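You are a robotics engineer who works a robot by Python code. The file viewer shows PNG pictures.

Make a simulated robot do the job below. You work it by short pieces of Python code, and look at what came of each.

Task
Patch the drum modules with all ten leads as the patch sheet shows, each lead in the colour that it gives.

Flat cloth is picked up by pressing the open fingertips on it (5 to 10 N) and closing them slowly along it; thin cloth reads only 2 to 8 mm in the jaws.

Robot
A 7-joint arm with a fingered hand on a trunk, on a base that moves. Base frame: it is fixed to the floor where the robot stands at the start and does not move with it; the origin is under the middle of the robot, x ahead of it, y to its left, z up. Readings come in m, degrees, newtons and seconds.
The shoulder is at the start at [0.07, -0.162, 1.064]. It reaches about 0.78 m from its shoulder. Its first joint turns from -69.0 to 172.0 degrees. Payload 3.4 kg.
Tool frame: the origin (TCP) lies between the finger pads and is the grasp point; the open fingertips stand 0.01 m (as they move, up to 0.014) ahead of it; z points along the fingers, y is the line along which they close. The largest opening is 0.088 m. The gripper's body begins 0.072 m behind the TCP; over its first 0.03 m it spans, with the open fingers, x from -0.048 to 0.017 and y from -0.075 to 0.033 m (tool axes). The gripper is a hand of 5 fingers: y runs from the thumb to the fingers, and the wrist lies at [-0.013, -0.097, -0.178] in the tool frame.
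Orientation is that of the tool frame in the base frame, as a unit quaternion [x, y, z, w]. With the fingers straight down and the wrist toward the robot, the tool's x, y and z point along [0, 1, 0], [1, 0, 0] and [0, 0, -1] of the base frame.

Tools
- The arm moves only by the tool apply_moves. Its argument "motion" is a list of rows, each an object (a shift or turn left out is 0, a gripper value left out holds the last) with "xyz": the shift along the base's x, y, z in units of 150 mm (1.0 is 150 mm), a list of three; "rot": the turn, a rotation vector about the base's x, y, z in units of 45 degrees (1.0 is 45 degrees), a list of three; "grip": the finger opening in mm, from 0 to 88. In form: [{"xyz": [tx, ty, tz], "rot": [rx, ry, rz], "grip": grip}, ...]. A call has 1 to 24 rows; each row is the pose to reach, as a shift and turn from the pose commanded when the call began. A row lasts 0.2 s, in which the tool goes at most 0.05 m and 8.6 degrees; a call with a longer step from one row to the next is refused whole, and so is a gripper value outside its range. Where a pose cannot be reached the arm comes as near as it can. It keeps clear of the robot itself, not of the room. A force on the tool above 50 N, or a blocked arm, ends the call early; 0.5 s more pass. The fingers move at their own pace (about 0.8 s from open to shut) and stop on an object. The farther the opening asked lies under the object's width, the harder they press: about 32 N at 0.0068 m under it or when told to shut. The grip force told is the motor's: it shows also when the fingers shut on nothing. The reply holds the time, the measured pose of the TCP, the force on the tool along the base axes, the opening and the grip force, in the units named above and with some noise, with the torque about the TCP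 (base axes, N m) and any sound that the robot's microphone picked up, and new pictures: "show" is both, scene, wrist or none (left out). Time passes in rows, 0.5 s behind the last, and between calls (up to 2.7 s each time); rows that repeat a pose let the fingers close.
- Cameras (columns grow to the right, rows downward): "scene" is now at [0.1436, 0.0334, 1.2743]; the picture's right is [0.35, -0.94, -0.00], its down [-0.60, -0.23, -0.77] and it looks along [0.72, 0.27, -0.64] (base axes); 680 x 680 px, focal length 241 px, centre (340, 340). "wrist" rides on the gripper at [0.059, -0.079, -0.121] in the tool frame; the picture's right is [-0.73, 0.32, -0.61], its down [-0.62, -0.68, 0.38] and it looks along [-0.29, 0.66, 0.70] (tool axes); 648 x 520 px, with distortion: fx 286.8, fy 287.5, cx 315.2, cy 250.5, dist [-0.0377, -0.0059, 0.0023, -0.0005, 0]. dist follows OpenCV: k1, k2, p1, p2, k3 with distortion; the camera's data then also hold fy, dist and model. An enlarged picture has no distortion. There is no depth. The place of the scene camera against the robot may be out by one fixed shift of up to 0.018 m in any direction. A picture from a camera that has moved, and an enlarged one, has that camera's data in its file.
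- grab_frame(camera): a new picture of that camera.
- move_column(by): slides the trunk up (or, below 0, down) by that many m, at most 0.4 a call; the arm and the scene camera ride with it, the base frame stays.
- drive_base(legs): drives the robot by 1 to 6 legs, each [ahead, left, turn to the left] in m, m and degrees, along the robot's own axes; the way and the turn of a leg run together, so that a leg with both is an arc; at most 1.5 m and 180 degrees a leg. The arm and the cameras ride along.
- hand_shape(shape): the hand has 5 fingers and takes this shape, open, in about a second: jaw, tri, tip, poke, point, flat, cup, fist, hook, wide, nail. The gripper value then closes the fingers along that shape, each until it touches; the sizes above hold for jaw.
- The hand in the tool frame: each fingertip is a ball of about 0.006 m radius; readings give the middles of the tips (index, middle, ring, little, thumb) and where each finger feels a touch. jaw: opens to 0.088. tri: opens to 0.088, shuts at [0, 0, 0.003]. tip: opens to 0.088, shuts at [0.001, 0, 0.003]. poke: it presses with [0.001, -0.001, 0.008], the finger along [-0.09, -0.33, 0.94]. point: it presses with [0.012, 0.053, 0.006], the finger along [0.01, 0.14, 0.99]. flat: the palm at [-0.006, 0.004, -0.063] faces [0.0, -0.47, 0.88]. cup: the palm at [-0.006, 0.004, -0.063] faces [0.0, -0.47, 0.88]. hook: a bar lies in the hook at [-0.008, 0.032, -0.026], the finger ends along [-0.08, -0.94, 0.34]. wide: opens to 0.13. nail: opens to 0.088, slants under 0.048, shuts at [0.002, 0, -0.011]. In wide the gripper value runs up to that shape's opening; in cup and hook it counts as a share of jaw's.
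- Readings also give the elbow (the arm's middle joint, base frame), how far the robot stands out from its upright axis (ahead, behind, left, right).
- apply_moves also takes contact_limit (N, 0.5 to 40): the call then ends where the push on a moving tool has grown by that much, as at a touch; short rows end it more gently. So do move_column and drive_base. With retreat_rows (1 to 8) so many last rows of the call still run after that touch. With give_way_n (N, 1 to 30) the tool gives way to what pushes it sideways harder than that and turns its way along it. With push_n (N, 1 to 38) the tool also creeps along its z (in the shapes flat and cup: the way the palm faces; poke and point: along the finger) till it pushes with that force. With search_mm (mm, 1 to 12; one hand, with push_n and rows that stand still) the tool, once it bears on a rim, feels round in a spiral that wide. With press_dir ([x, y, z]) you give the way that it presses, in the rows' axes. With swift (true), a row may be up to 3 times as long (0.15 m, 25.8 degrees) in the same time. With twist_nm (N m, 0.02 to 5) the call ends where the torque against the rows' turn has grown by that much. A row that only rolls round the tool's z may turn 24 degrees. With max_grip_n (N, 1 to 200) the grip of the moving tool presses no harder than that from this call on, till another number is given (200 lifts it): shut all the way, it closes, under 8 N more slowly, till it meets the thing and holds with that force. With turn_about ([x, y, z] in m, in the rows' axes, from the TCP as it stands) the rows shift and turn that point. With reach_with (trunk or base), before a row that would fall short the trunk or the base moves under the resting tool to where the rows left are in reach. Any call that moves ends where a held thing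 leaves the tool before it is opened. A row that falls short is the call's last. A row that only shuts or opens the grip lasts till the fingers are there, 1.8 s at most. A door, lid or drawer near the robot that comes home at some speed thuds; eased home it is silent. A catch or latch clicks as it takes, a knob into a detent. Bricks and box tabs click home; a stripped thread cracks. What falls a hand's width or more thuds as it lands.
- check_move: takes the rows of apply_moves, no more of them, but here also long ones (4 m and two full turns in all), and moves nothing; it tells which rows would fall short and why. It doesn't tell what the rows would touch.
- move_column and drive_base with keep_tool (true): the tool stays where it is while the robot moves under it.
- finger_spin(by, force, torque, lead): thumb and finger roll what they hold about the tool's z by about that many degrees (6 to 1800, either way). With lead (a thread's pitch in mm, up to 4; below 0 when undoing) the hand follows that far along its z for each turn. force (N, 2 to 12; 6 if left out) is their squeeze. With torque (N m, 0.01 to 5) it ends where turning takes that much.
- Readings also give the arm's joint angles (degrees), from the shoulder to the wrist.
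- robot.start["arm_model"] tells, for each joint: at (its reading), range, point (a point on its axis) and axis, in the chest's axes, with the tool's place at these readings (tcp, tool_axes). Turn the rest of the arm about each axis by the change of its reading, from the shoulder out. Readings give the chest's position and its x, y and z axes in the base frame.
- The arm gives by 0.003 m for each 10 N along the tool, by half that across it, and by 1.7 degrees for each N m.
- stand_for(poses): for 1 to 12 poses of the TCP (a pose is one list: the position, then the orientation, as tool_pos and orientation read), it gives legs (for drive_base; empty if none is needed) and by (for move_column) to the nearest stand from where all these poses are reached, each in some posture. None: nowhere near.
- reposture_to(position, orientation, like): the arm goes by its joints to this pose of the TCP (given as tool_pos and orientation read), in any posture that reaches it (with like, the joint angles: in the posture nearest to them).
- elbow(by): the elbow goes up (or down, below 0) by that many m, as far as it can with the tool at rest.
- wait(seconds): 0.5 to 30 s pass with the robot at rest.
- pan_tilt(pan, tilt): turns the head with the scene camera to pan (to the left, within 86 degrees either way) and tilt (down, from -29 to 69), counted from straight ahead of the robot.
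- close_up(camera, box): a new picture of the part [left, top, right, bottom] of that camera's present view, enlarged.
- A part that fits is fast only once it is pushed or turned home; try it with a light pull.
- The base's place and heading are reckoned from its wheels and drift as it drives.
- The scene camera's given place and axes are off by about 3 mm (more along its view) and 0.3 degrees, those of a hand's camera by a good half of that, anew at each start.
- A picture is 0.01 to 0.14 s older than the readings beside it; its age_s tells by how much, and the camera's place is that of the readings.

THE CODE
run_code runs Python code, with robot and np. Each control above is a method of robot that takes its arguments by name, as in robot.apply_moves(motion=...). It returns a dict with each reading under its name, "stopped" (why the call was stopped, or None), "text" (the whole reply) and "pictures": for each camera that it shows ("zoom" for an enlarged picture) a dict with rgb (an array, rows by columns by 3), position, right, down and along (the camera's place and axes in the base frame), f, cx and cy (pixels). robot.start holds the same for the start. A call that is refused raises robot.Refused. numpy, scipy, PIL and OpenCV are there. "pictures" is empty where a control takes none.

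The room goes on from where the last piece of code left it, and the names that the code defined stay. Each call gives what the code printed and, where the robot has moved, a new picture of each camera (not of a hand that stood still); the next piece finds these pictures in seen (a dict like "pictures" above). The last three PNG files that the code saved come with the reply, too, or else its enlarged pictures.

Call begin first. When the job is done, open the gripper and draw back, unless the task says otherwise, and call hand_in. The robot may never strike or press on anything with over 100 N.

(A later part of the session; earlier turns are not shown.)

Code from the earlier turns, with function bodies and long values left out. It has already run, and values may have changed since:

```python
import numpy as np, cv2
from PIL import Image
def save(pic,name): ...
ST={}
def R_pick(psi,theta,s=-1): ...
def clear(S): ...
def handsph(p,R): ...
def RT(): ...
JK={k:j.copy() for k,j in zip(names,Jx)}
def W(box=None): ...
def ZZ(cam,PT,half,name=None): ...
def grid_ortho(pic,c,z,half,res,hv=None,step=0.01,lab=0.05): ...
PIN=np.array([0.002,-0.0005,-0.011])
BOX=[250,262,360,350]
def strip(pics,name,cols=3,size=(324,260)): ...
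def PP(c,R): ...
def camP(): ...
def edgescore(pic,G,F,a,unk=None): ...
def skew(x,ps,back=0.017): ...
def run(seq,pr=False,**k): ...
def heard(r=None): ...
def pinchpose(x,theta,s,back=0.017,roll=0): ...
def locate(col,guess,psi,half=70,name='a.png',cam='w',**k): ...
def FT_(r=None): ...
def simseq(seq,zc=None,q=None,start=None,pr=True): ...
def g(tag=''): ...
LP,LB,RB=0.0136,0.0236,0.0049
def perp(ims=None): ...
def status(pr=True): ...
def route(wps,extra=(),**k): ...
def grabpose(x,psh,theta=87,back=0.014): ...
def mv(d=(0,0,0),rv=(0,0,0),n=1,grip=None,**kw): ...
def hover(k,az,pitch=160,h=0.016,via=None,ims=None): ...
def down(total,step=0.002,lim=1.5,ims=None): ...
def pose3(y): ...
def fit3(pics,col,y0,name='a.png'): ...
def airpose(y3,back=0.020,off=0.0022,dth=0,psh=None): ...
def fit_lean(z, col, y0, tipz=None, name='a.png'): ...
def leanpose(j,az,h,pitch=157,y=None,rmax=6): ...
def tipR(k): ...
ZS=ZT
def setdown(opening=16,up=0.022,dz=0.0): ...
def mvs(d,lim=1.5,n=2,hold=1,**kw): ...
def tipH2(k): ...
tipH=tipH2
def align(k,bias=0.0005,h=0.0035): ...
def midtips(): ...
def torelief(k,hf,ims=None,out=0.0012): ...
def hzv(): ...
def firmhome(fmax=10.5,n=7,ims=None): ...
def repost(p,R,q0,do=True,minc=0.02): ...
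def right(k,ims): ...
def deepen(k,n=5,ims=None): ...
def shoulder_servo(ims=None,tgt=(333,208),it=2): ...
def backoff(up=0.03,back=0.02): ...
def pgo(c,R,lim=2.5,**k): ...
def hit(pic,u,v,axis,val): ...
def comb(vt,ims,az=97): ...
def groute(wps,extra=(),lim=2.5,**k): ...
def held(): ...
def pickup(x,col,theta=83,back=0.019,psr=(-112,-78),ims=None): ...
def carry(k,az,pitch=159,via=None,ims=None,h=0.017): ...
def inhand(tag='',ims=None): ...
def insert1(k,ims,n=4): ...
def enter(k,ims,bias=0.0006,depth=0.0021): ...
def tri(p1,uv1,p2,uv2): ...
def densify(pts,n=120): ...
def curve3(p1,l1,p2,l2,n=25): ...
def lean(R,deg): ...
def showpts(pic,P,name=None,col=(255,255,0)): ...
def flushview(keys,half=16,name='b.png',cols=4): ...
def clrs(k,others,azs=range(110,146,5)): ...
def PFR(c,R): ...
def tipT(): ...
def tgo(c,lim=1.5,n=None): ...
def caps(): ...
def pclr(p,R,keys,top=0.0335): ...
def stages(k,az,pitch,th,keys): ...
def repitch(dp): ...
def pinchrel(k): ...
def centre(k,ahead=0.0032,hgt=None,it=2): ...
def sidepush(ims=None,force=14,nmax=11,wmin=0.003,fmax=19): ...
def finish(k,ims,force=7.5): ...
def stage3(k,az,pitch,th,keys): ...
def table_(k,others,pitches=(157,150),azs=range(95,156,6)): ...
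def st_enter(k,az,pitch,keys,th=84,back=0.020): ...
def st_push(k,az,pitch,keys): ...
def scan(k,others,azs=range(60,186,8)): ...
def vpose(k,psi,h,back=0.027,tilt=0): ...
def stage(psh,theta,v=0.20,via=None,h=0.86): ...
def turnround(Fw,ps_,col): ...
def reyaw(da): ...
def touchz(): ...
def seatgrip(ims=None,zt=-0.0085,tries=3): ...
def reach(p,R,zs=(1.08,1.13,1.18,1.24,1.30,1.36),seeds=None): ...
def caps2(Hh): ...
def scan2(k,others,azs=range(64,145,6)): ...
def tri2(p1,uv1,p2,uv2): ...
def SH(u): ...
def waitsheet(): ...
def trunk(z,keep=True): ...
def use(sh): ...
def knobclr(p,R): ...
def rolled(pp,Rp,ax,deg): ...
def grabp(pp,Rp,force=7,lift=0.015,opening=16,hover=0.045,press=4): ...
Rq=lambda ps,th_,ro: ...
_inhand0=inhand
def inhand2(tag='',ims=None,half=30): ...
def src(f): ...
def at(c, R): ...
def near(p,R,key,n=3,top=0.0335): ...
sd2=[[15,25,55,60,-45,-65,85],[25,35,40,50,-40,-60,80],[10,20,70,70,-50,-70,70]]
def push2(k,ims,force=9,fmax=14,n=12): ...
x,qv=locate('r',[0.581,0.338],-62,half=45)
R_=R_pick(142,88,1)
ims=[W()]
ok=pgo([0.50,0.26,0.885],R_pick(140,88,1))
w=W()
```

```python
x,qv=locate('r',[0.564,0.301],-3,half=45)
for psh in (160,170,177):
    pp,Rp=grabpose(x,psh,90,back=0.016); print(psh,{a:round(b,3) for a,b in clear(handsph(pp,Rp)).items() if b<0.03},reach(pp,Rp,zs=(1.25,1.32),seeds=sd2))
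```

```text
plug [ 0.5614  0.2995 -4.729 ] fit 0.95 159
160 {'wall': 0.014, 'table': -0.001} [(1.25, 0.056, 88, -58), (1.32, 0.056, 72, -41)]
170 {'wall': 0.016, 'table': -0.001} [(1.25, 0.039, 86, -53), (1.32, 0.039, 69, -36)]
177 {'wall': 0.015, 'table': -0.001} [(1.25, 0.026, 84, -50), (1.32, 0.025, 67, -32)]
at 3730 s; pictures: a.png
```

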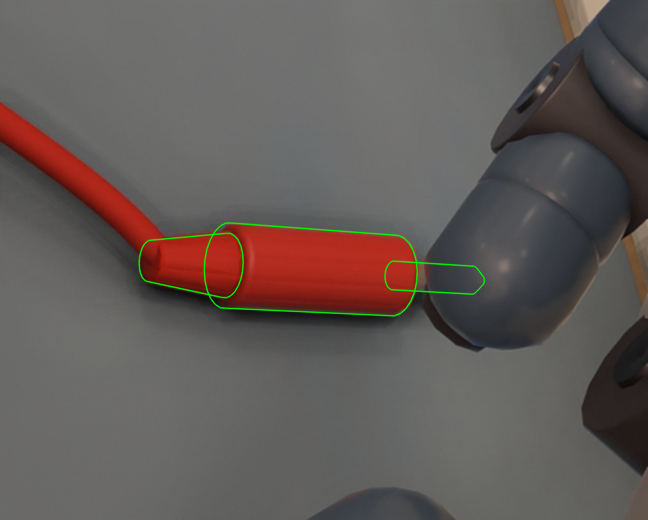

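```python
pp,Rp=grabpose(x,168,88,back=0.015); route([(pp+[0,0,0.04],Rp)],extra=[(pp-[0,0,0.004],Rp)])
x,qv=locate('r',x[:2],x[2],half=45,name=None); pp,Rp=grabpose(x,168,88,back=0.015)
grabp(pp,Rp,force=7,hover=0.025,lift=0.015); ST['y']=np.array([180-88,0,0.015,0.0027,-0.001]); ST['col']='r'
v_=0.258
route([PP([0.50,0.275,0.825],R_pick(135,88,1)),PP([0.447,v_,0.820],R_pick(88,88,1))],[PP([0.447,v_,0.803],R_pick(88,88,1))],step=0.02); held(); a=W()
Fw,ps_=setdown(up=0.03); print(Fw,ps_); b=W(); strip([a,b],'a.png',cols=2,size=(648,520))
```

```text
plan2 ['.'] margin 0.036 t 1.1
TCP [0.547 0.301 0.834] zc 1.32 J [-11.  15.  75.  80.  28. -56. -19.] arm {'wall': 0.037} hand {'wall': 0.014}
plug [ 0.5554  0.2983 -9.4968] fit 0.58 93
TCP [0.541 0.301 0.82 ] zc 1.32 J [-10.  15.  74.  77.  27. -53. -19.] arm {'wall': 0.043} hand {'wall': 0.019}
down: err mm [ 0.3 -0.4 -1.1] F [-0.3, 0.0, 4.4] touch: [[0.0052, 0.0101, -0.0041], -, -, -, -]
lift w 6.2 N 7.0 Fz 0.4 tips [  2.9   7.8 -10.5] [  2.   -9.9 -11.7] t [  1.2   4.2 -11.2] [  2.8  -6.  -11.1]
plan2 ['.', '.'] margin 0.055 t 3.7
TCP [0.445 0.255 0.806] zc 1.32 J [ 14.  -2.  71.  84. -49. -74.  76.] arm {} hand {'table': 0.01, 'case': 0.011}
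plan2 ['.'] margin 0.046 t 0.4
TCP [0.448 0.255 0.834] zc 1.32 J [ 13.  -2.  68.  91. -48. -80.  73.] arm {} hand {'case': 0.015}
[0.445  0.2407] -92.05787762416955
at 3761 s; pictures: scene, wrist, pick.png, a.png
```

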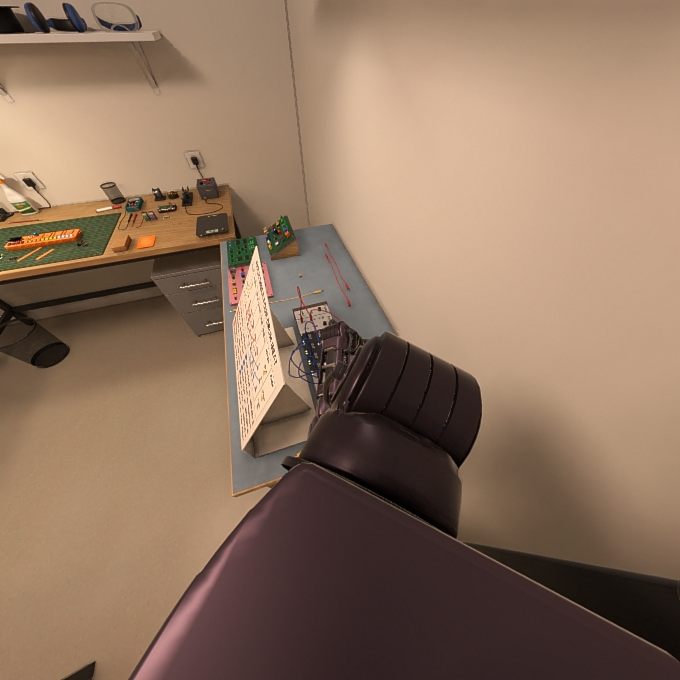

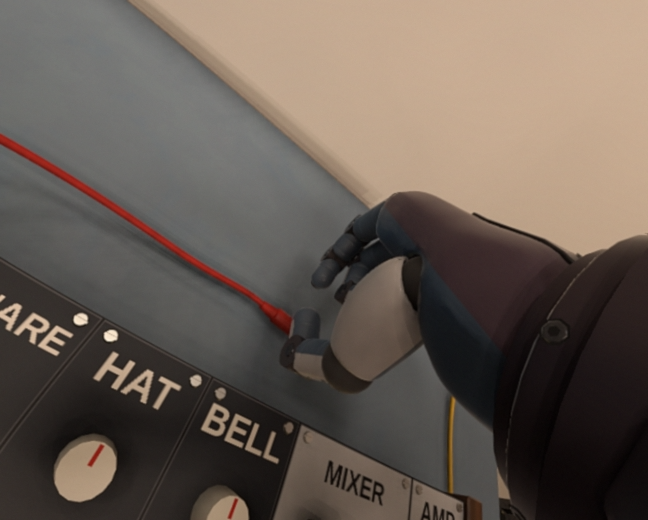

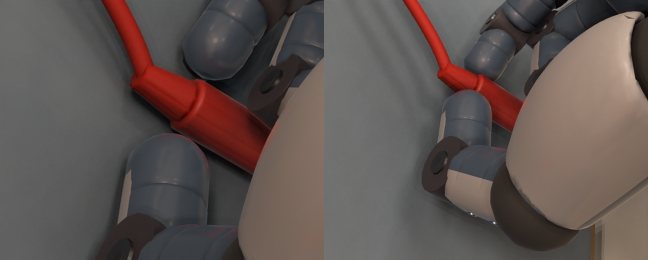

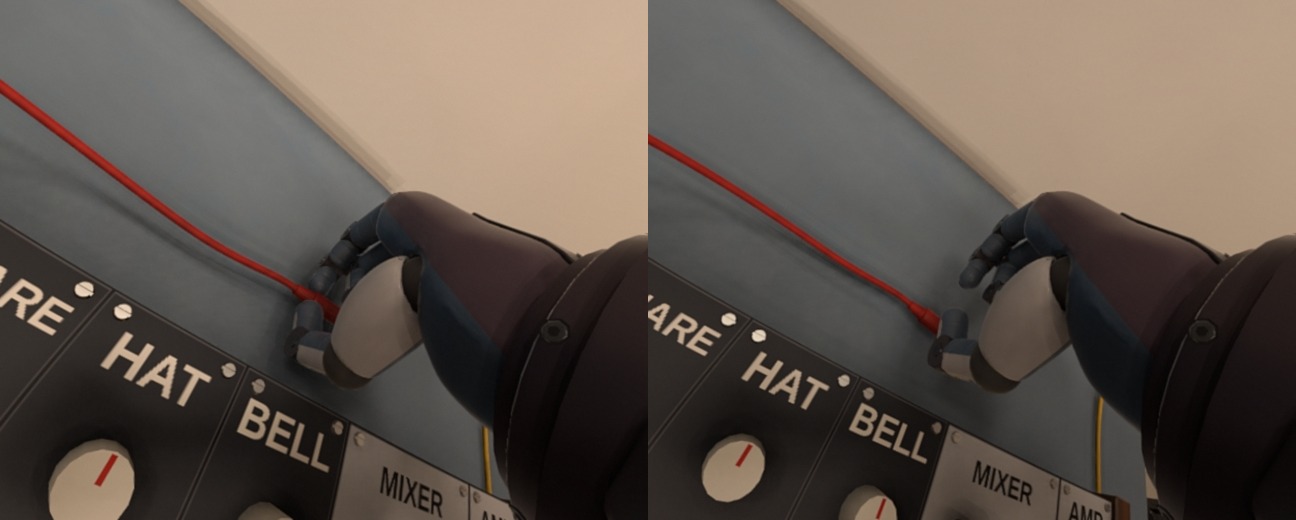

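```python
route([PP([0.455,0.25,0.88],R_pick(110,88,1)),PP([0.45,0.25,0.89],R_pick(180,88,1)),PP([0.445,0.25,0.87],R_pick(-100,86,1))]); SH(0.212)
x,qv=locate('r',Fw,ps_,half=50); save(W(),'w.png')
```

```text
plan2 ['.', '.', ('z', 1.39), '.'] margin 0.037 t 8.5
TCP [0.446 0.251 0.86 ] zc 1.39 J [ -14.   32.   51.   52.   70.  -82. -102.] arm {'wall': 0.037} hand {}
plug [  0.4468   0.2355 -95.3774] fit 0.93 214
at 3783 s; pictures: scene, wrist, a.png, w.png
```

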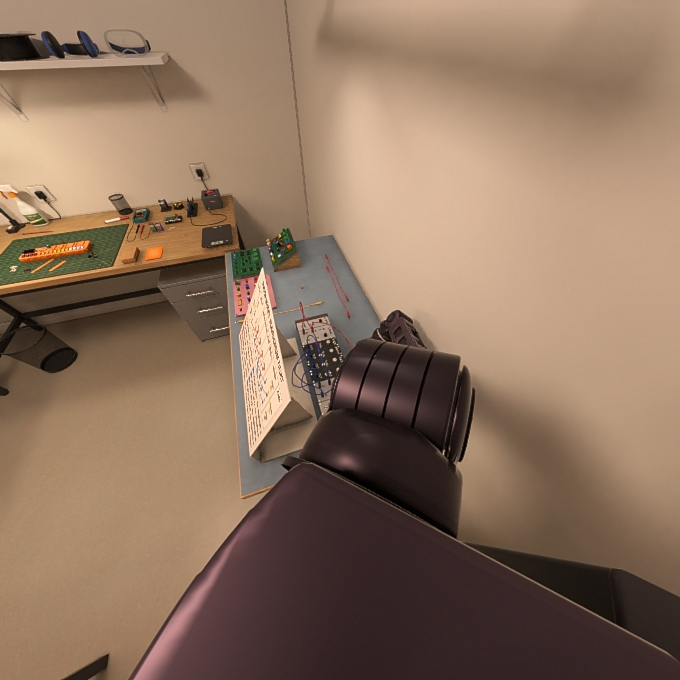

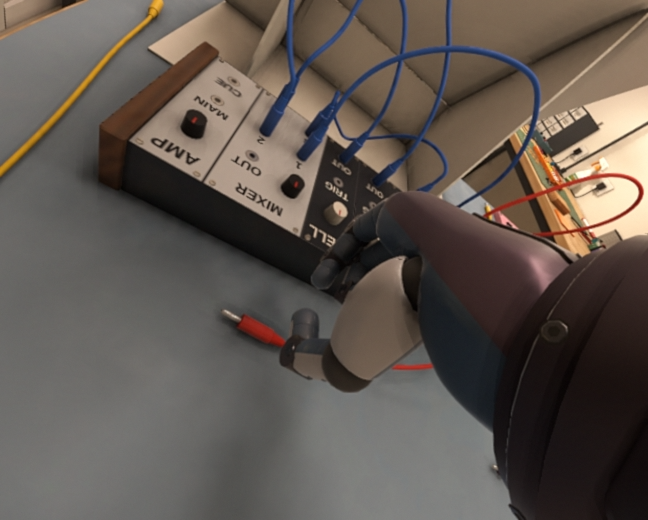

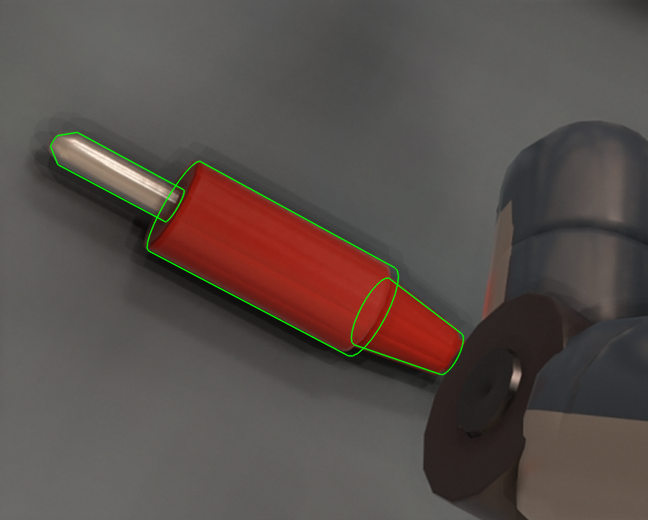

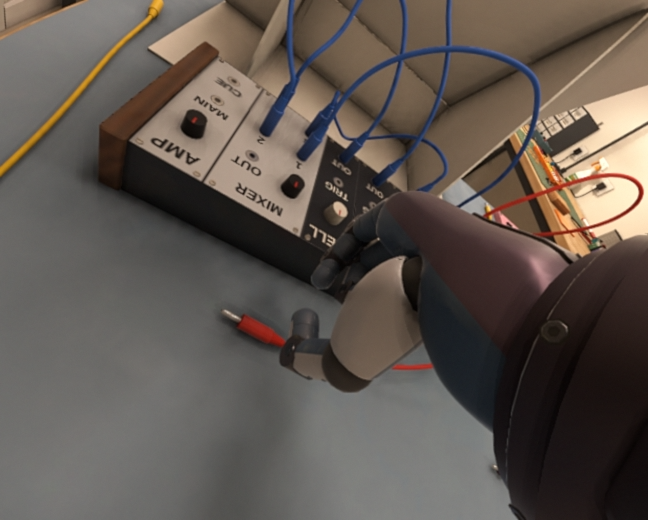

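```python
def prepick(x,back=0.019,zs=(1.33,1.30,1.36,1.27,1.24,1.21,1.18)):
    ps=np.clip(x[2],-112,-78); xs=skew(x,ps,back); pp,Rp=pinchpose(xs,83,1,back=back); z0=ST['r']['chest position'][2]
    for z in sorted(zs,key=lambda z:abs(z-z0)):
        for s in ([(pp+[0,0,0.028],Rp),('z',z)],[('z',(z+z0)/2),(pp+[0,0,0.028],Rp),('z',z)],[('z',z),(pp+[0,0,0.028],Rp)]):
            if simseq(s+[(pp-[0,0,0.004],Rp)],pr=None) and ST['marg']>0.02: run(s); return z
    raise RuntimeError('no prepick')
print(prepick(x)); ims=[]; pickup(x,'r',back=0.019,ims=ims); g('')
k='ST'; via=[PP([0.372,0.320,0.915],R_pick(130-186,148,1))]
route(via,step=0.02,astep=5); held(); inhand2('b',ims); ST.pop('reg',None); ims.append(W()); strip(ims,'a.png',cols=3,size=(432,347)); g('')
```

```text
TCP [0.448 0.255 0.823] zc 1.33 J [ -20.   40.   38.   52.   85.  -80. -101.] arm {'wall': 0.035} hand {'case': 0.008}
1.33
pick clr 0.004 0.022
plan2 ['.'] margin 0.034 t 1.7
TCP [0.448 0.256 0.822] zc 1.33 J [ -20.   42.   36.   52.   87.  -79. -100.] arm {'wall': 0.033} hand {'case': 0.008}
TCP [0.449 0.255 0.82 ] zc 1.33 J [ -20.   41.   36.   51.   87.  -79. -101.] arm {'wall': 0.033} hand {'case': 0.007}
down: err mm [ 1.5  0.2 -0.1] F [0.2, -0.8, 6.2]
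lift w 5.1 N 6.3 Fz -0.4 tips [ 3.2  6.7 -9.2] [  2.7 -11.4 -12.7] t [  3.3   2.4 -10. ] [  1.3  -5.7 -10.2]
in hand [-85.   -2.3  20.1  -1.2  -1.9] off [-0.1 -0.1  1.2] 184
plan2 ['.', '.'] margin 0.028 t 3.8
TCP [0.419 0.271 0.877] zc 1.33 J [ -21.   20.   60.   87.   66.  -80. -102.] arm {} hand {}
a hand [-83.9   0.3  20.3  -1.3  -2.1] q 255 grip 0.0056 6.1
 w 5.6 N 6.1 Fz -0.4 tips [  3.1   7.3 -11.5] [  3.1 -11.3 -12.1] t [  3.5   3.6 -10.1] [  2.7  -5.9 -11.5]
plan2 ['.'] margin 0.055 t 1.2
TCP [0.366 0.329 0.911] zc 1.33 J [ -20.   32.   48.   67.  104.  -78. -166.] arm {} hand {}
b hand [-76.3   3.5  20.5  -3.5  -1.4] q 212 grip 0.0039 5.7
   refined [-75.7   4.7  20.7  -3.4  -1.6] 364
 w 3.9 N 5.7 Fz 0.0 tips [  2.3   6.9 -10. ] [  2.7  -9.7 -12.5] t [ 3.2  2.7 -8.4] [ 2.7 -5.9 -9.8]
at 3820 s; pictures: scene, wrist, pick.png, a.png
```

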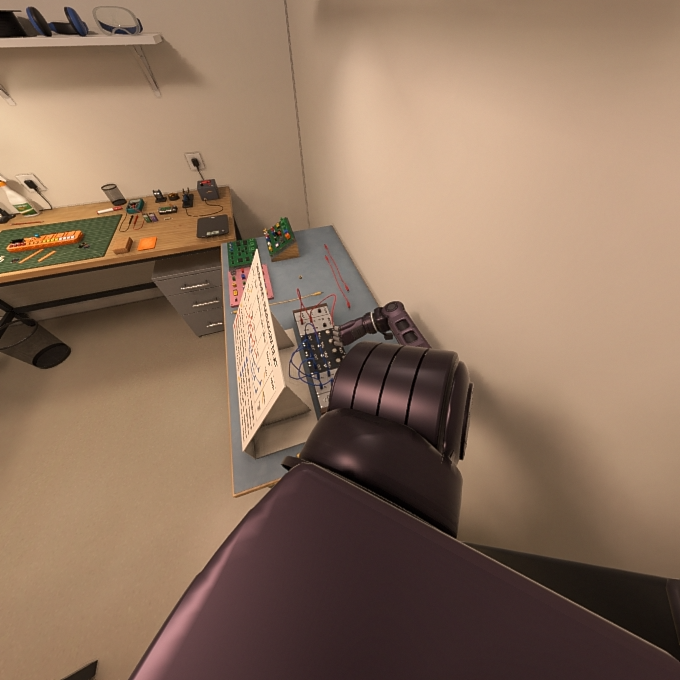

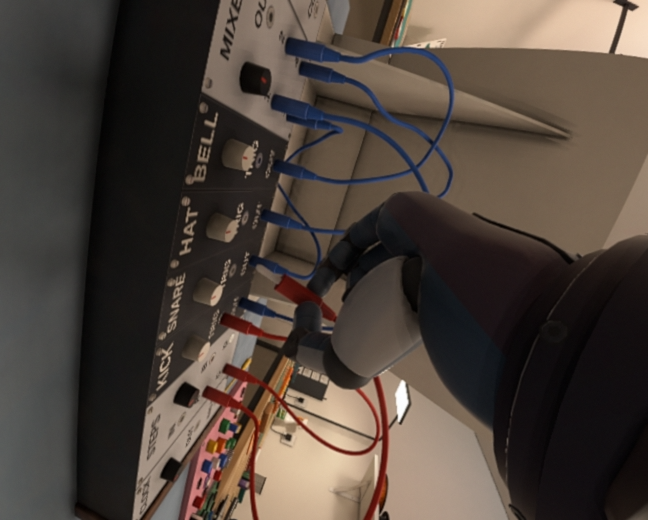

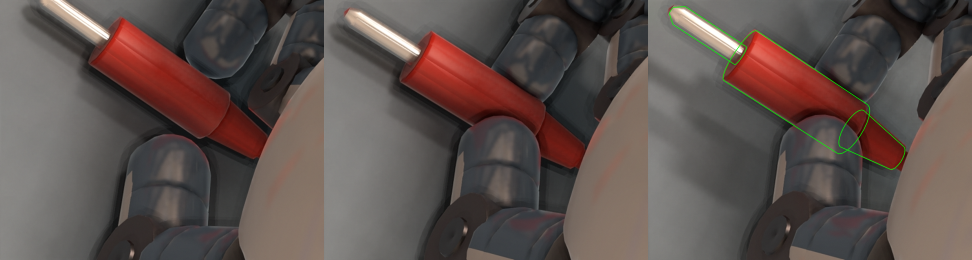

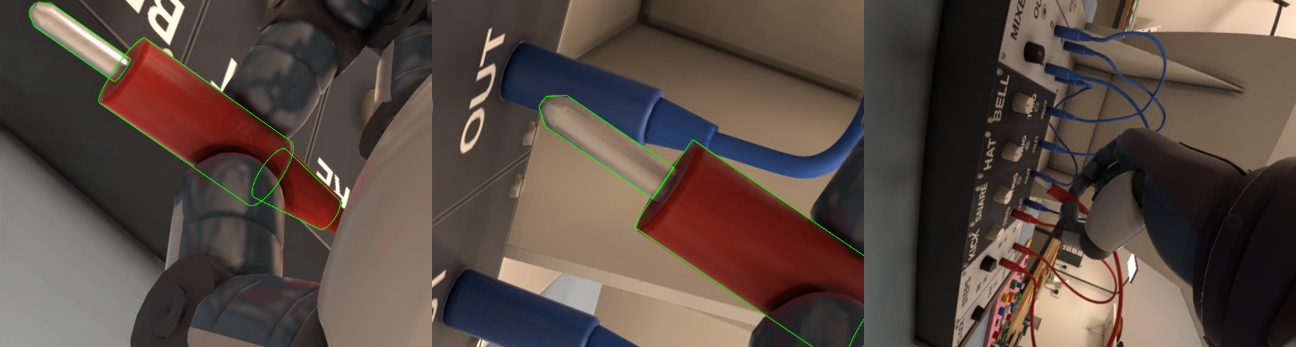

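```python
ST['y']=np.array([-81,1.5,0.0203,-0.0036,-0.0015])
p,R=leanpose(JK[k],130,0.012,157); print({kk:round(v*1000) for kk,v in pclr(*leanpose(JK[k],130,-0.003,157),['SO','HO','KT']).items()})
route([(p,R)],extra=[leanpose(JK[k],130,-0.014,157)],step=0.02,astep=5); g(''); held()
ims=[]; res=[]
for y0 in ([-83,0,0.0203,-0.0036,-0.0015],[-75,4.5,0.0207,-0.0034,-0.0016]):
    ST['y']=np.array(y0); res.append(inhand2('',ims).copy()); tipH(k)
strip(ims,'a.png',cols=2,size=(648,520)); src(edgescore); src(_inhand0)
```

```text
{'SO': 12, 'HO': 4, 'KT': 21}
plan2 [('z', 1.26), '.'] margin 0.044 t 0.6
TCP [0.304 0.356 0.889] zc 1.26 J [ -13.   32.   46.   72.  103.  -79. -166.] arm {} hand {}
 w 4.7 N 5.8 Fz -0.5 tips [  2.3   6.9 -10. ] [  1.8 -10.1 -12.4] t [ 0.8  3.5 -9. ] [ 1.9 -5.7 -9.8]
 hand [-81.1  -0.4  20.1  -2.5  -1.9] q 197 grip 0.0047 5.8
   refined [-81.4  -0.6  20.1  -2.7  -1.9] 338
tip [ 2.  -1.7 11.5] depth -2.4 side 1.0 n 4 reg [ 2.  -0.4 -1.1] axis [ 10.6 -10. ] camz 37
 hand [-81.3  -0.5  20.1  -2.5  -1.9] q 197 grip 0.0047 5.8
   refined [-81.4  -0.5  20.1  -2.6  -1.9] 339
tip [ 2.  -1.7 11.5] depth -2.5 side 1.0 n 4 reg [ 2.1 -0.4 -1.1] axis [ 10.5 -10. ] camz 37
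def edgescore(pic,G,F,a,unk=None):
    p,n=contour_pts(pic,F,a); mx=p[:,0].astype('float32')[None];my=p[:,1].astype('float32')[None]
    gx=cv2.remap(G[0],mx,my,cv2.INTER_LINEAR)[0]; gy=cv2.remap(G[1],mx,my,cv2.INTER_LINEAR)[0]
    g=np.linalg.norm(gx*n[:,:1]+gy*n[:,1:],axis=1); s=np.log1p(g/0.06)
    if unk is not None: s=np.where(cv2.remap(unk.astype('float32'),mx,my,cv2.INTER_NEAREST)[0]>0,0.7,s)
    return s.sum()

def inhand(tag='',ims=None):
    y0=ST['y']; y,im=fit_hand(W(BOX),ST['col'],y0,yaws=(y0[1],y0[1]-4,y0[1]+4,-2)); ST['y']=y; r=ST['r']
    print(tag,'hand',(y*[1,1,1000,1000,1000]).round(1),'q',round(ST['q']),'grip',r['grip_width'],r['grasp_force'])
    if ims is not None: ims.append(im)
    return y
at 3828 s; pictures: scene, wrist, a.png
```

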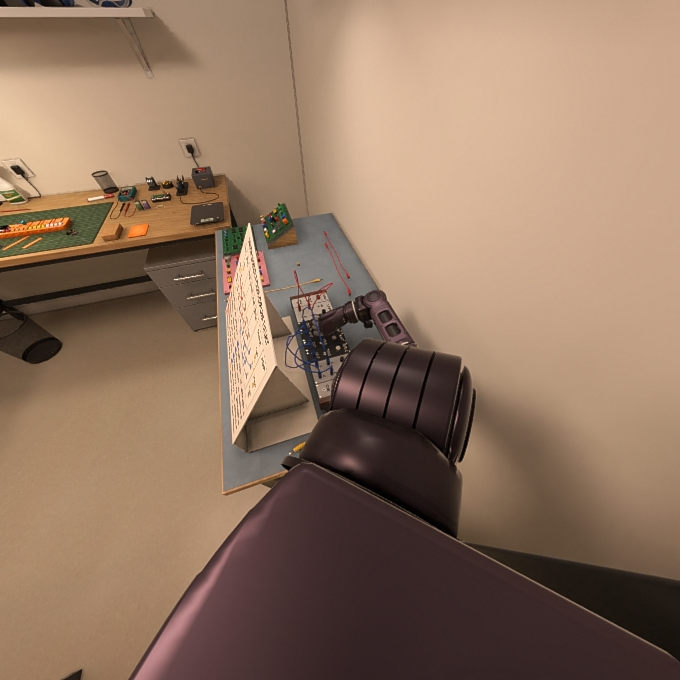

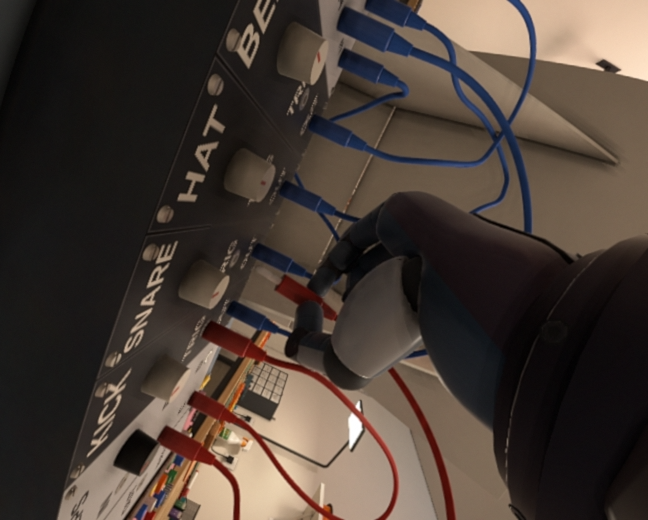

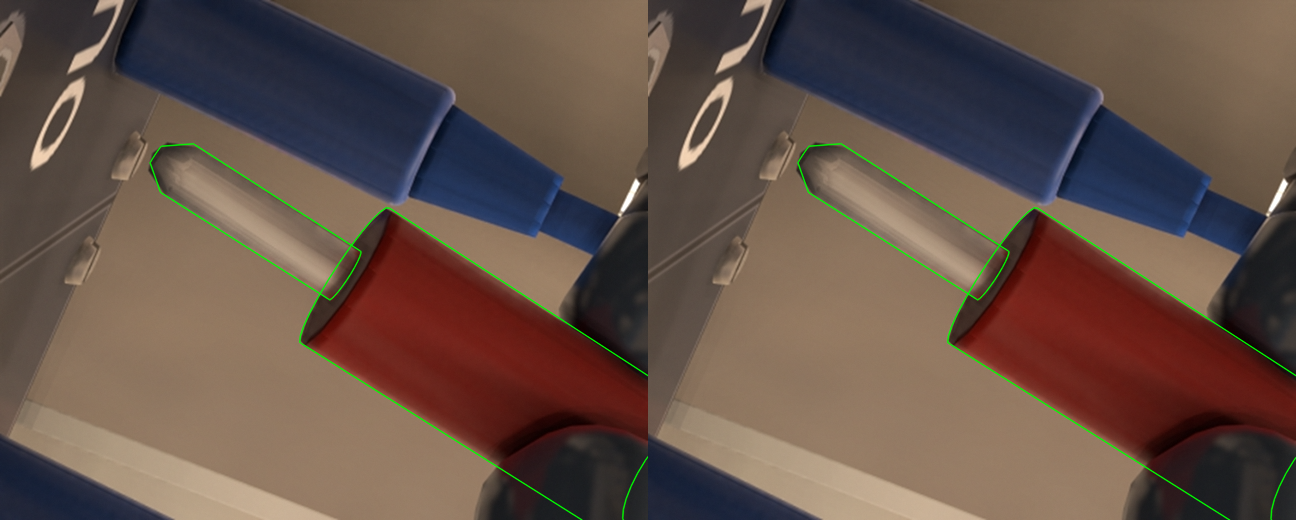

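```python
def approach(k,ims,h=0.0038,bias=0.0004):
    e,dv,side,ax=tipH(k); y0=ST['y'].copy(); r=mvs(-e+[0,0,h]+dv*bias,lim=2); print(FT_().round(1),r['stopped']); inhand2('',ims)
    if abs(ST['y'][0]-y0[0])>3: print('fit jumped, keep'); ST['y']=y0
    return tipH(k)
ims=[]; approach(k,ims); e=enter(k,ims,bias=0.0004); g(''); strip(ims,'a.png',cols=2,size=(648,520))
```

```text
tip [ 2.  -1.7 11.5] depth -2.4 side 1.0 n 4 reg [ 2.  -0.4 -1.1] axis [ 10.5 -10. ] camz 37
[ 0.6  0.5 -1. ] None
 hand [-80.8  -0.4  20.   -2.8  -1.7] q 191 grip 0.0047 6.0
   refined [-80.5  -0.1  19.9  -3.1  -1.6] 326
tip [-1.1  0.6  2.7] depth 1.2 side -0.3 n 4 reg [ 0.9 -0.8 -0.4] axis [ 9.6 -9.6] camz 28
tip [-1.1  0.6  2.7] depth 1.2 side -0.3 n 3 reg [ 0.9 -0.8 -0.4] axis [ 9.6 -9.6] camz 28
tip [-0.2  0.2  3.4] depth 0.3 side -0.2 n 4 reg [ 1.   0.4 -0.6] axis [ 9.7 -9.6] camz 29
1.4 [0.1, -0.9, -1.1] None 0.0043 | 2.8 [0.1, 0.4, 0.1] None 0.0043 | 4.2 [0.3, 0.5, 0.4] None 0.0043 | 5.5 [-0.4, 0.5, 0.4] None 0.0043 | 
 hand [-79.2   1.3  20.2  -3.3  -1.7] q 204 grip 0.0043 6.3
tip [-1.8  1.  -2.1]
 w 4.3 N 6.3 Fz 0.4 tips [  2.3   6.9 -10. ] [  3.2 -10.9 -11.3] t [ 2.7  2.7 -8.9] [ 1.6 -7.2 -9.9]
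at 3832 s; pictures: scene, wrist, a.png
```

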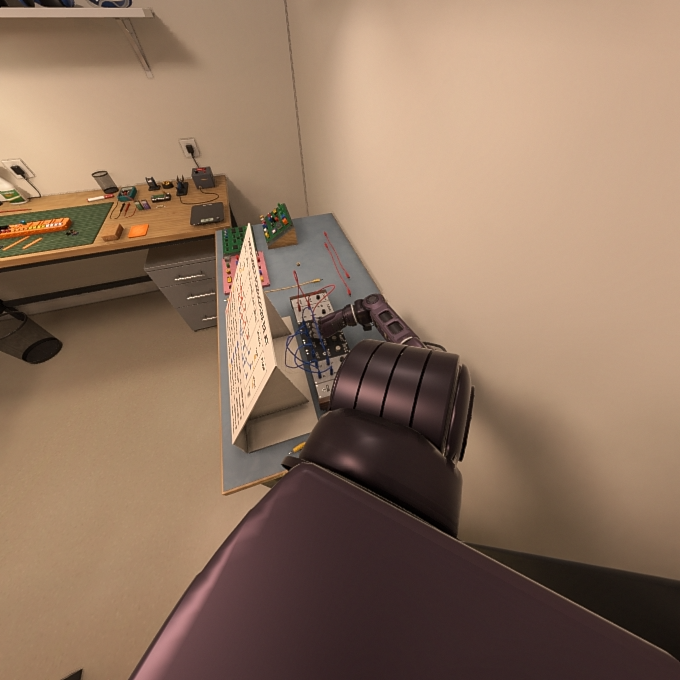

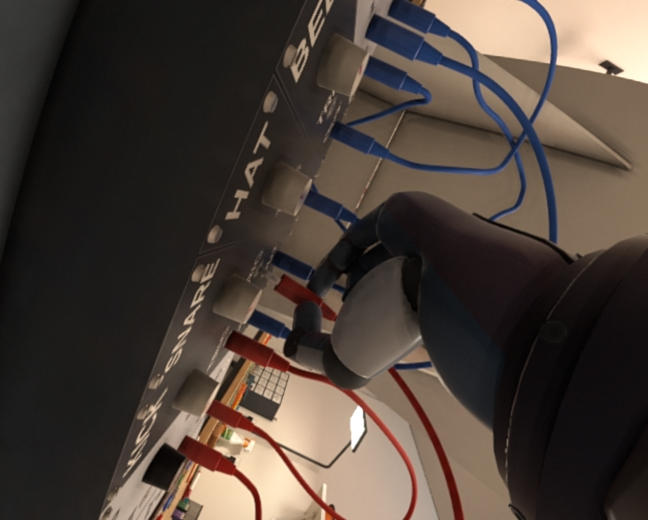

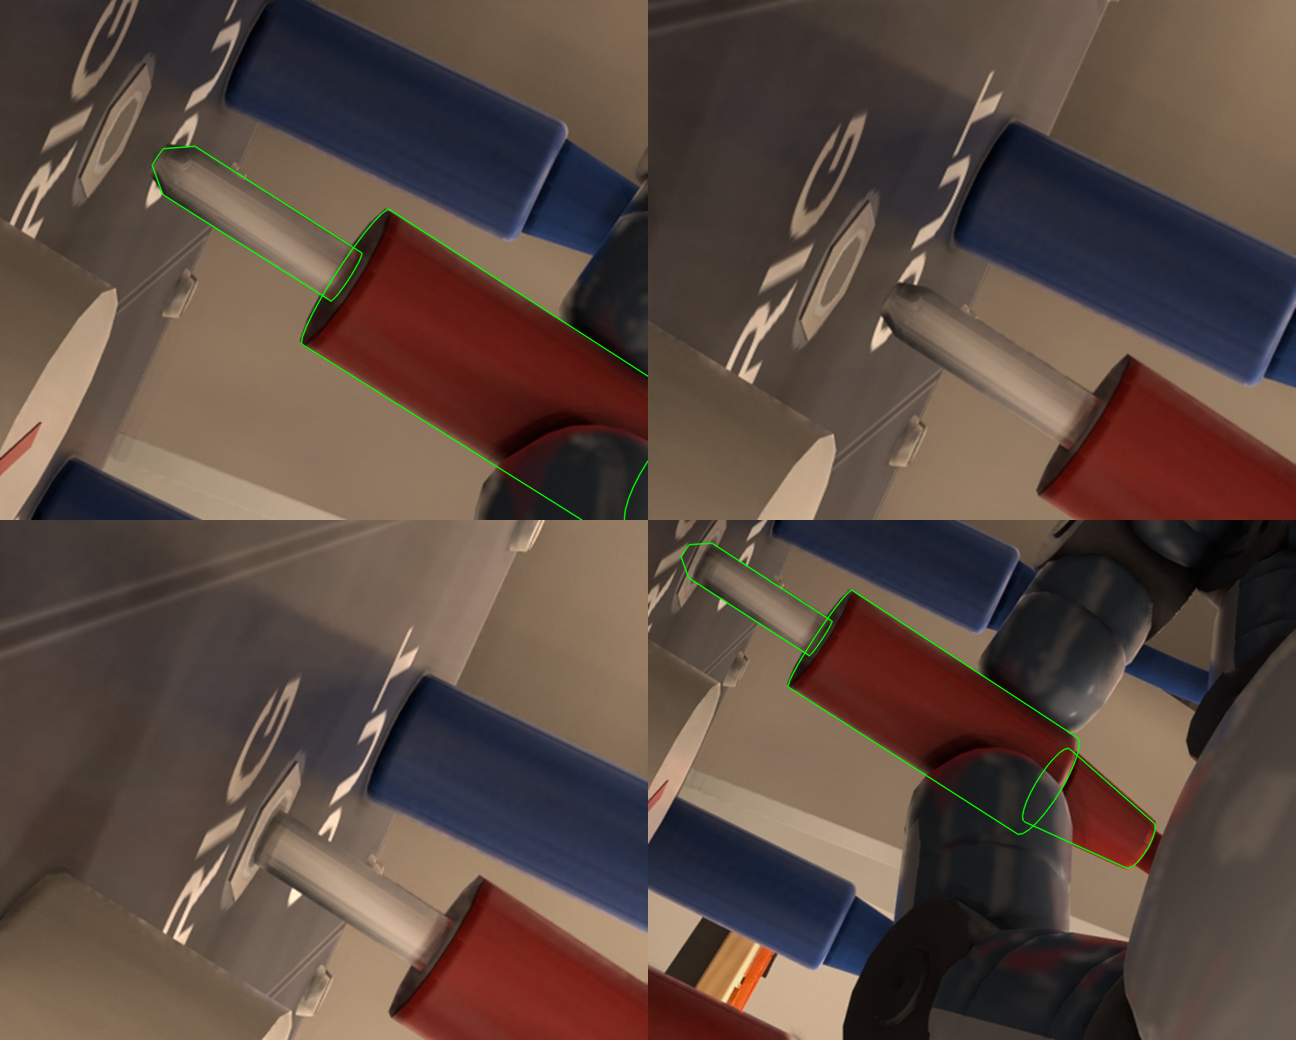

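```python
def stand(k,ims,n=4):
    right(k,ims); held()
    for i in range(n):
        r=mv(np.r_[hzv()[:2]*0.0002,-0.0014],n=2); print(FT_().round(1),r['grip_width'],heard(),end=' | ')
        if r['force'][2]>5 or r['grip_width']<0.002: break
    print(); ims.append(W(BOX))
def uprelief(k,ims,hf=0.0073,dp=(7,6),ahead=0.001):
    r=mv(grip=11,n=3,max_grip_n=5); r=mvs([0,0,0.007],lim=0,n=3)
    for d in dp: repitch(d)
    d=centre(k,ahead=ahead,hgt=hf+0.0275,it=3); pinchrel(k); pitch=180-np.degrees(np.arcsin(-RT().apply([0,0,1])[2]))
    ST['y']=np.array([-(pitch-90),-1,0.027,-0.002,-0.001]); o=perp(ims); status(); return o
ims=[]; stand(k,ims); o=uprelief(k,ims); strip(ims,'a.png',cols=2,size=(648,520))
```

```text
draw [ 4.9 -6.   0. ]
[ 0.2 -0.   0.5] 0.0043 | [-0.1  0.5 -0.1] 0.0043 | [ 0.6 -0.4 -0.4] 0.0043 | [ 0.5  0.3 -0.2] 0.0042 |  hand [-70.8  -1.6  20.3  -3.2  -2.1] q 210 grip 0.0042 5.7
[ 1.   0.6 -2.7] [ 4.6 -1.1]
 w 4.2 N 5.7 Fz -0.2 tips [  3.1   6.6 -10.5] [  1.8 -10.6 -11.6] t [ 1.8  2.9 -8.1] [ 2.2 -5.4 -9.7]
[-0.3 -0.4  1.4] 0.0042 [] | [0.9 0.1 2.4] 0.0042 [] | [0.  0.  2.7] 0.0042 [] | [ 0.3 -0.5  1.8] 0.0043 [] | 
pitch 149.9982800384551
pitch 144.00315686337348
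n 5 jack ahead 2.5 side -2.9 pinch height 32.7
n 6 jack ahead 0.9 side 0.8 pinch height 34.7
n 6 jack ahead 1.3 side -0.4 pinch height 35.3
n 6 jack ahead 0.6 side 0.1 pinch height 34.7
 hand [-52.3   2.3  27.4  -1.3   0.6] q 168 grip 0.0117 0.1
outward offset mm 0.8 back 27.0
TCP [0.31  0.354 0.876] zc 1.26 J [ -20.   43.   34.   73.  109.  -70. -156.] arm {'wall': 0.048} hand {}
at 3847 s; pictures: scene, wrist, a.png
```

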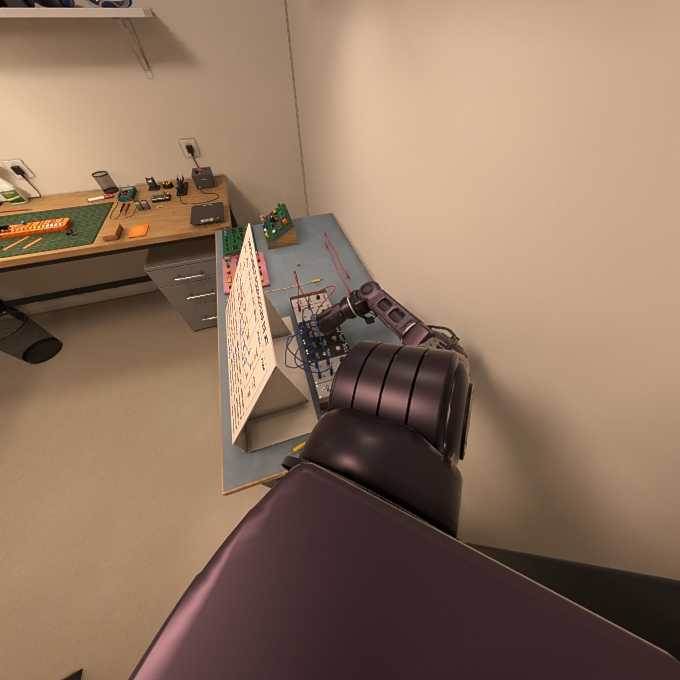

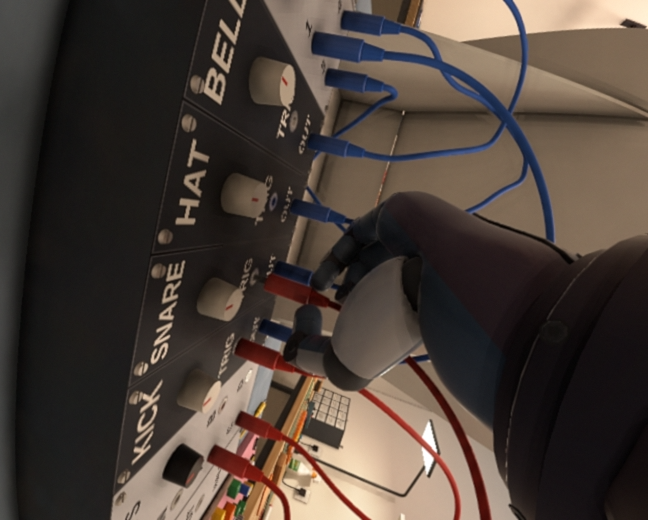

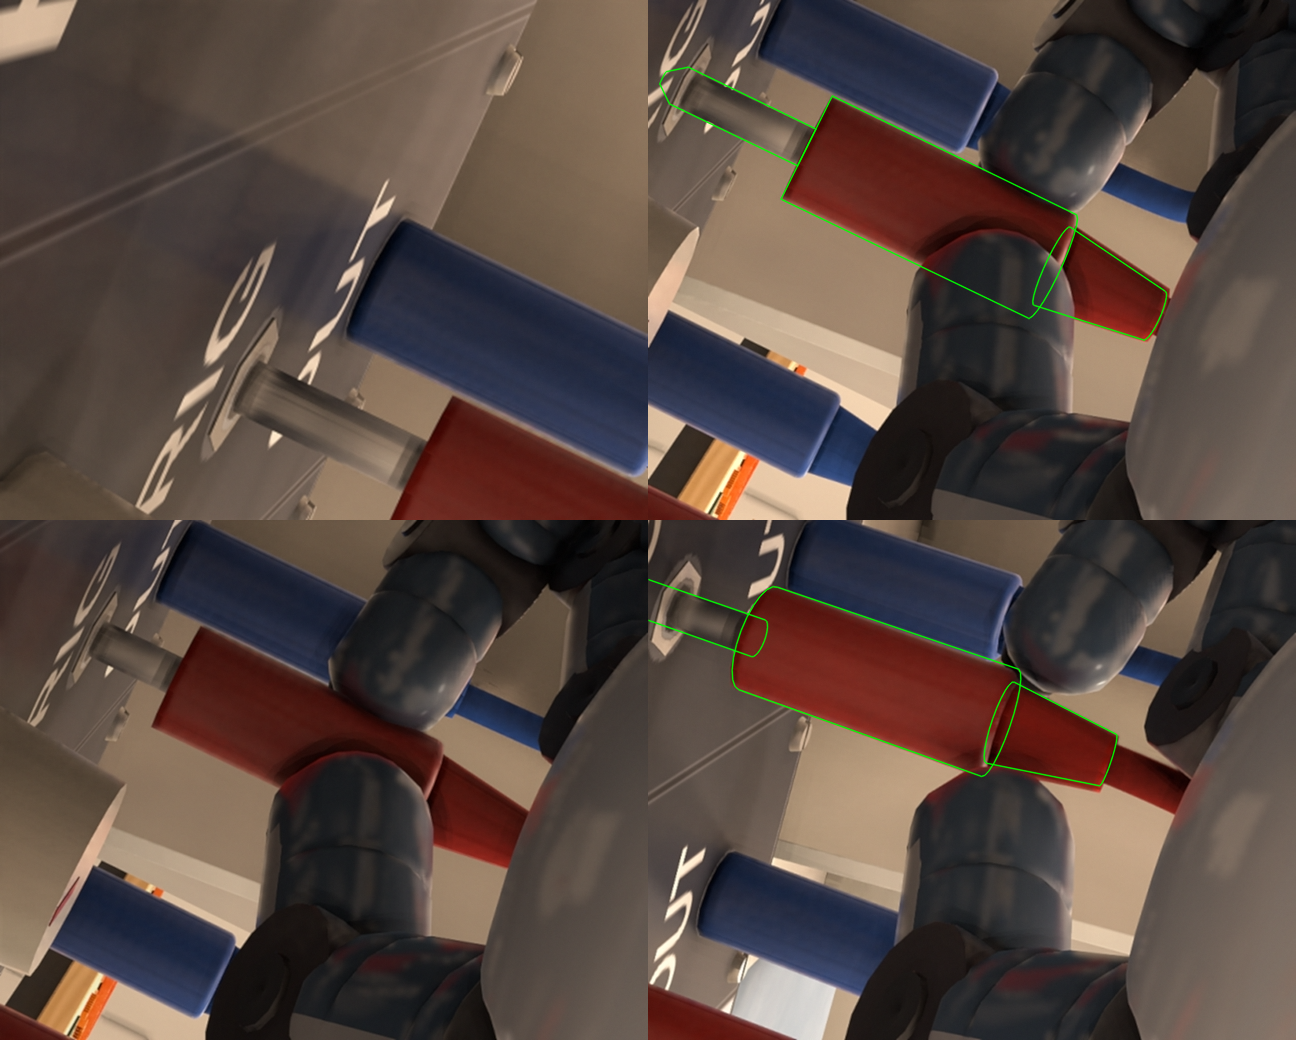

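```python
ims=[]; r=mvs([0,0,0.0007],lim=0); r=mv(grip=0,n=6,max_grip_n=4); g('shut'); print(FT_().round(1)); ims.append(W(BOX))
t=touchz(); zt=t[:,2].mean(); print(zt)
if -0.0102<zt<-0.007: push2(k,ims)
strip(ims,'a.png',cols=2,size=(648,520))
```

```text
shut w 4.6 N 4.4 Fz 1.0 tips [  3.2   8.1 -10.1] [  1.6  -9.7 -12. ] t [ 5.9  4.  -6.3] [ 3.1 -4.7 -8.7]
[0.2 0.8 1. ]
-0.0075
firm w 3.7 N 9.5 Fz 0.2 tips [  3.6   6.7 -10. ] [  1.6  -9.7 -12. ] t [ 6.4  4.  -4.8] [ 4.1 -4.9 -6.9]
0 [-1.4 -0.1  2.5] 0.0037 [] | 1 [-1.1 -0.7  4.1] 0.0037 [] | 2 [-0.7 -1.3  5.4] 0.0038 [] | 3 [-1.8 -0.6  5.9] 0.0038 [] | 4 [-0.6 -0.7  6.4] 0.004 [] | 5 [-1.5 -0.7  7.5] 0.0044 [] | 6 [-1.4 -1.3  7.6] 0.0044 [] | 7 [-1.4 -0.6  9.5] 0.0045 [] | 8 [-1.5 -0.5  7.6] 0.0049 [] | 9 [-0.6 -0.3  7.8] 0.0051 ['heard: snap'] | 10 [-1.5 -0.3 10.4] 0.0052 [] | 11 [-1.  -1.3 12. ] 0.0053 [] | snap True
unloaded [-0.4, -1.1, 1.2]
at 3862 s; pictures: scene, wrist, a.png
```

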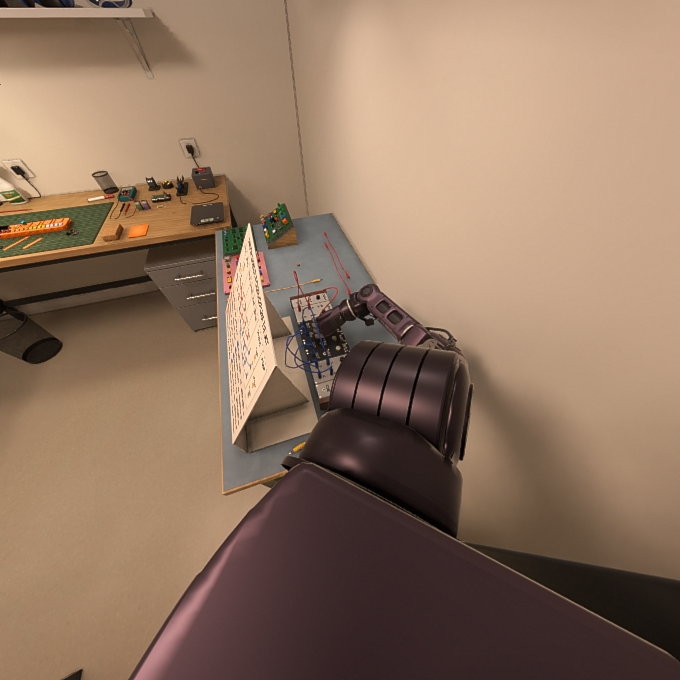

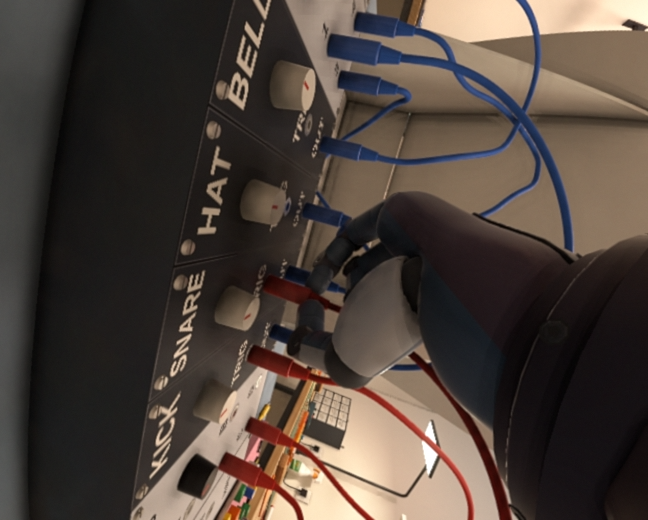

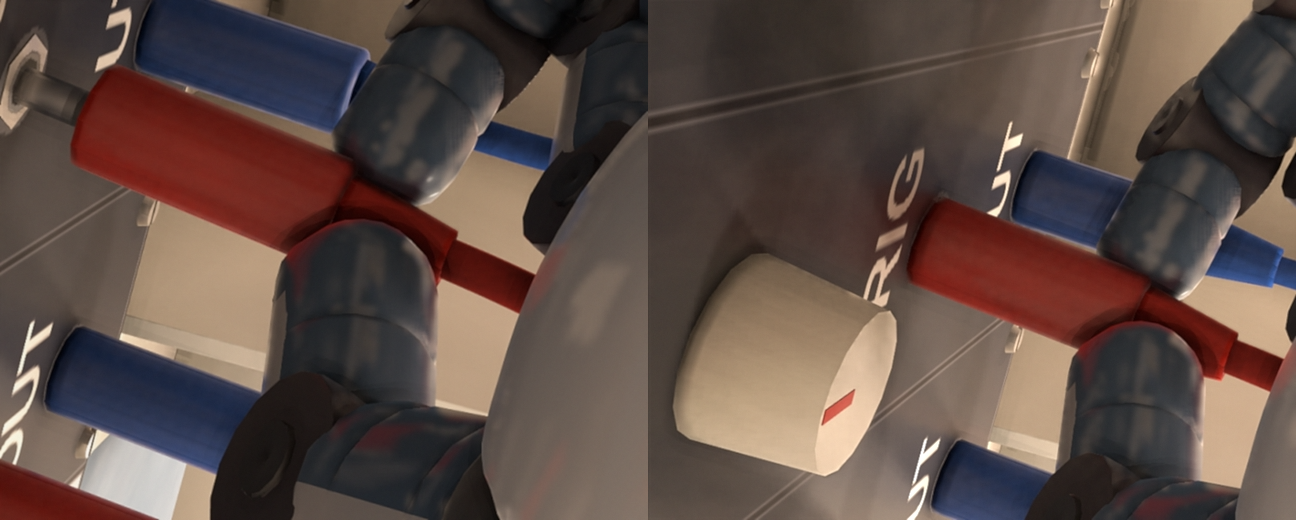

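```python
ims=[]
r=mv(grip=13,n=3,max_grip_n=5); r=mvs([0,0,0.007],lim=2); r=mv(grip=16,n=2); r=mvs(-hzv()*0.018+[0,0,0.008],lim=2,n=3); print(FT_().round(1),r['stopped']); ims.append(W())
r=mvs(-hzv()*0.016+[0.004,-0.004,0.010],lim=2,n=3); print(FT_().round(1),r['stopped']); ims.append(W()); status()
ok=pgo([0.40,0.28,0.915],R_pick(112-180,135,1)); print(ok,FT_().round(1)); ims.append(W())
ims.append(ZZ('h',[0.34,0.40,0.88],90)); strip(ims,'a.png',cols=2,size=(648,520)); status()
```

```text
[ 0.4  1.  -0.5] None
[ 0.8 -0.2 -0.1] None
TCP [0.335 0.323 0.893] zc 1.26 J [ -31.   41.   41.   82.  111.  -70. -154.] arm {'wall': 0.021} hand {}
True [-1.  -0.  -0.6]
TCP [0.396 0.288 0.91 ] zc 1.26 J [ -32.   26.   61.   97.   92.  -78. -129.] arm {'wall': 0.036} hand {}
at 3877 s; pictures: scene, wrist, a.png
```

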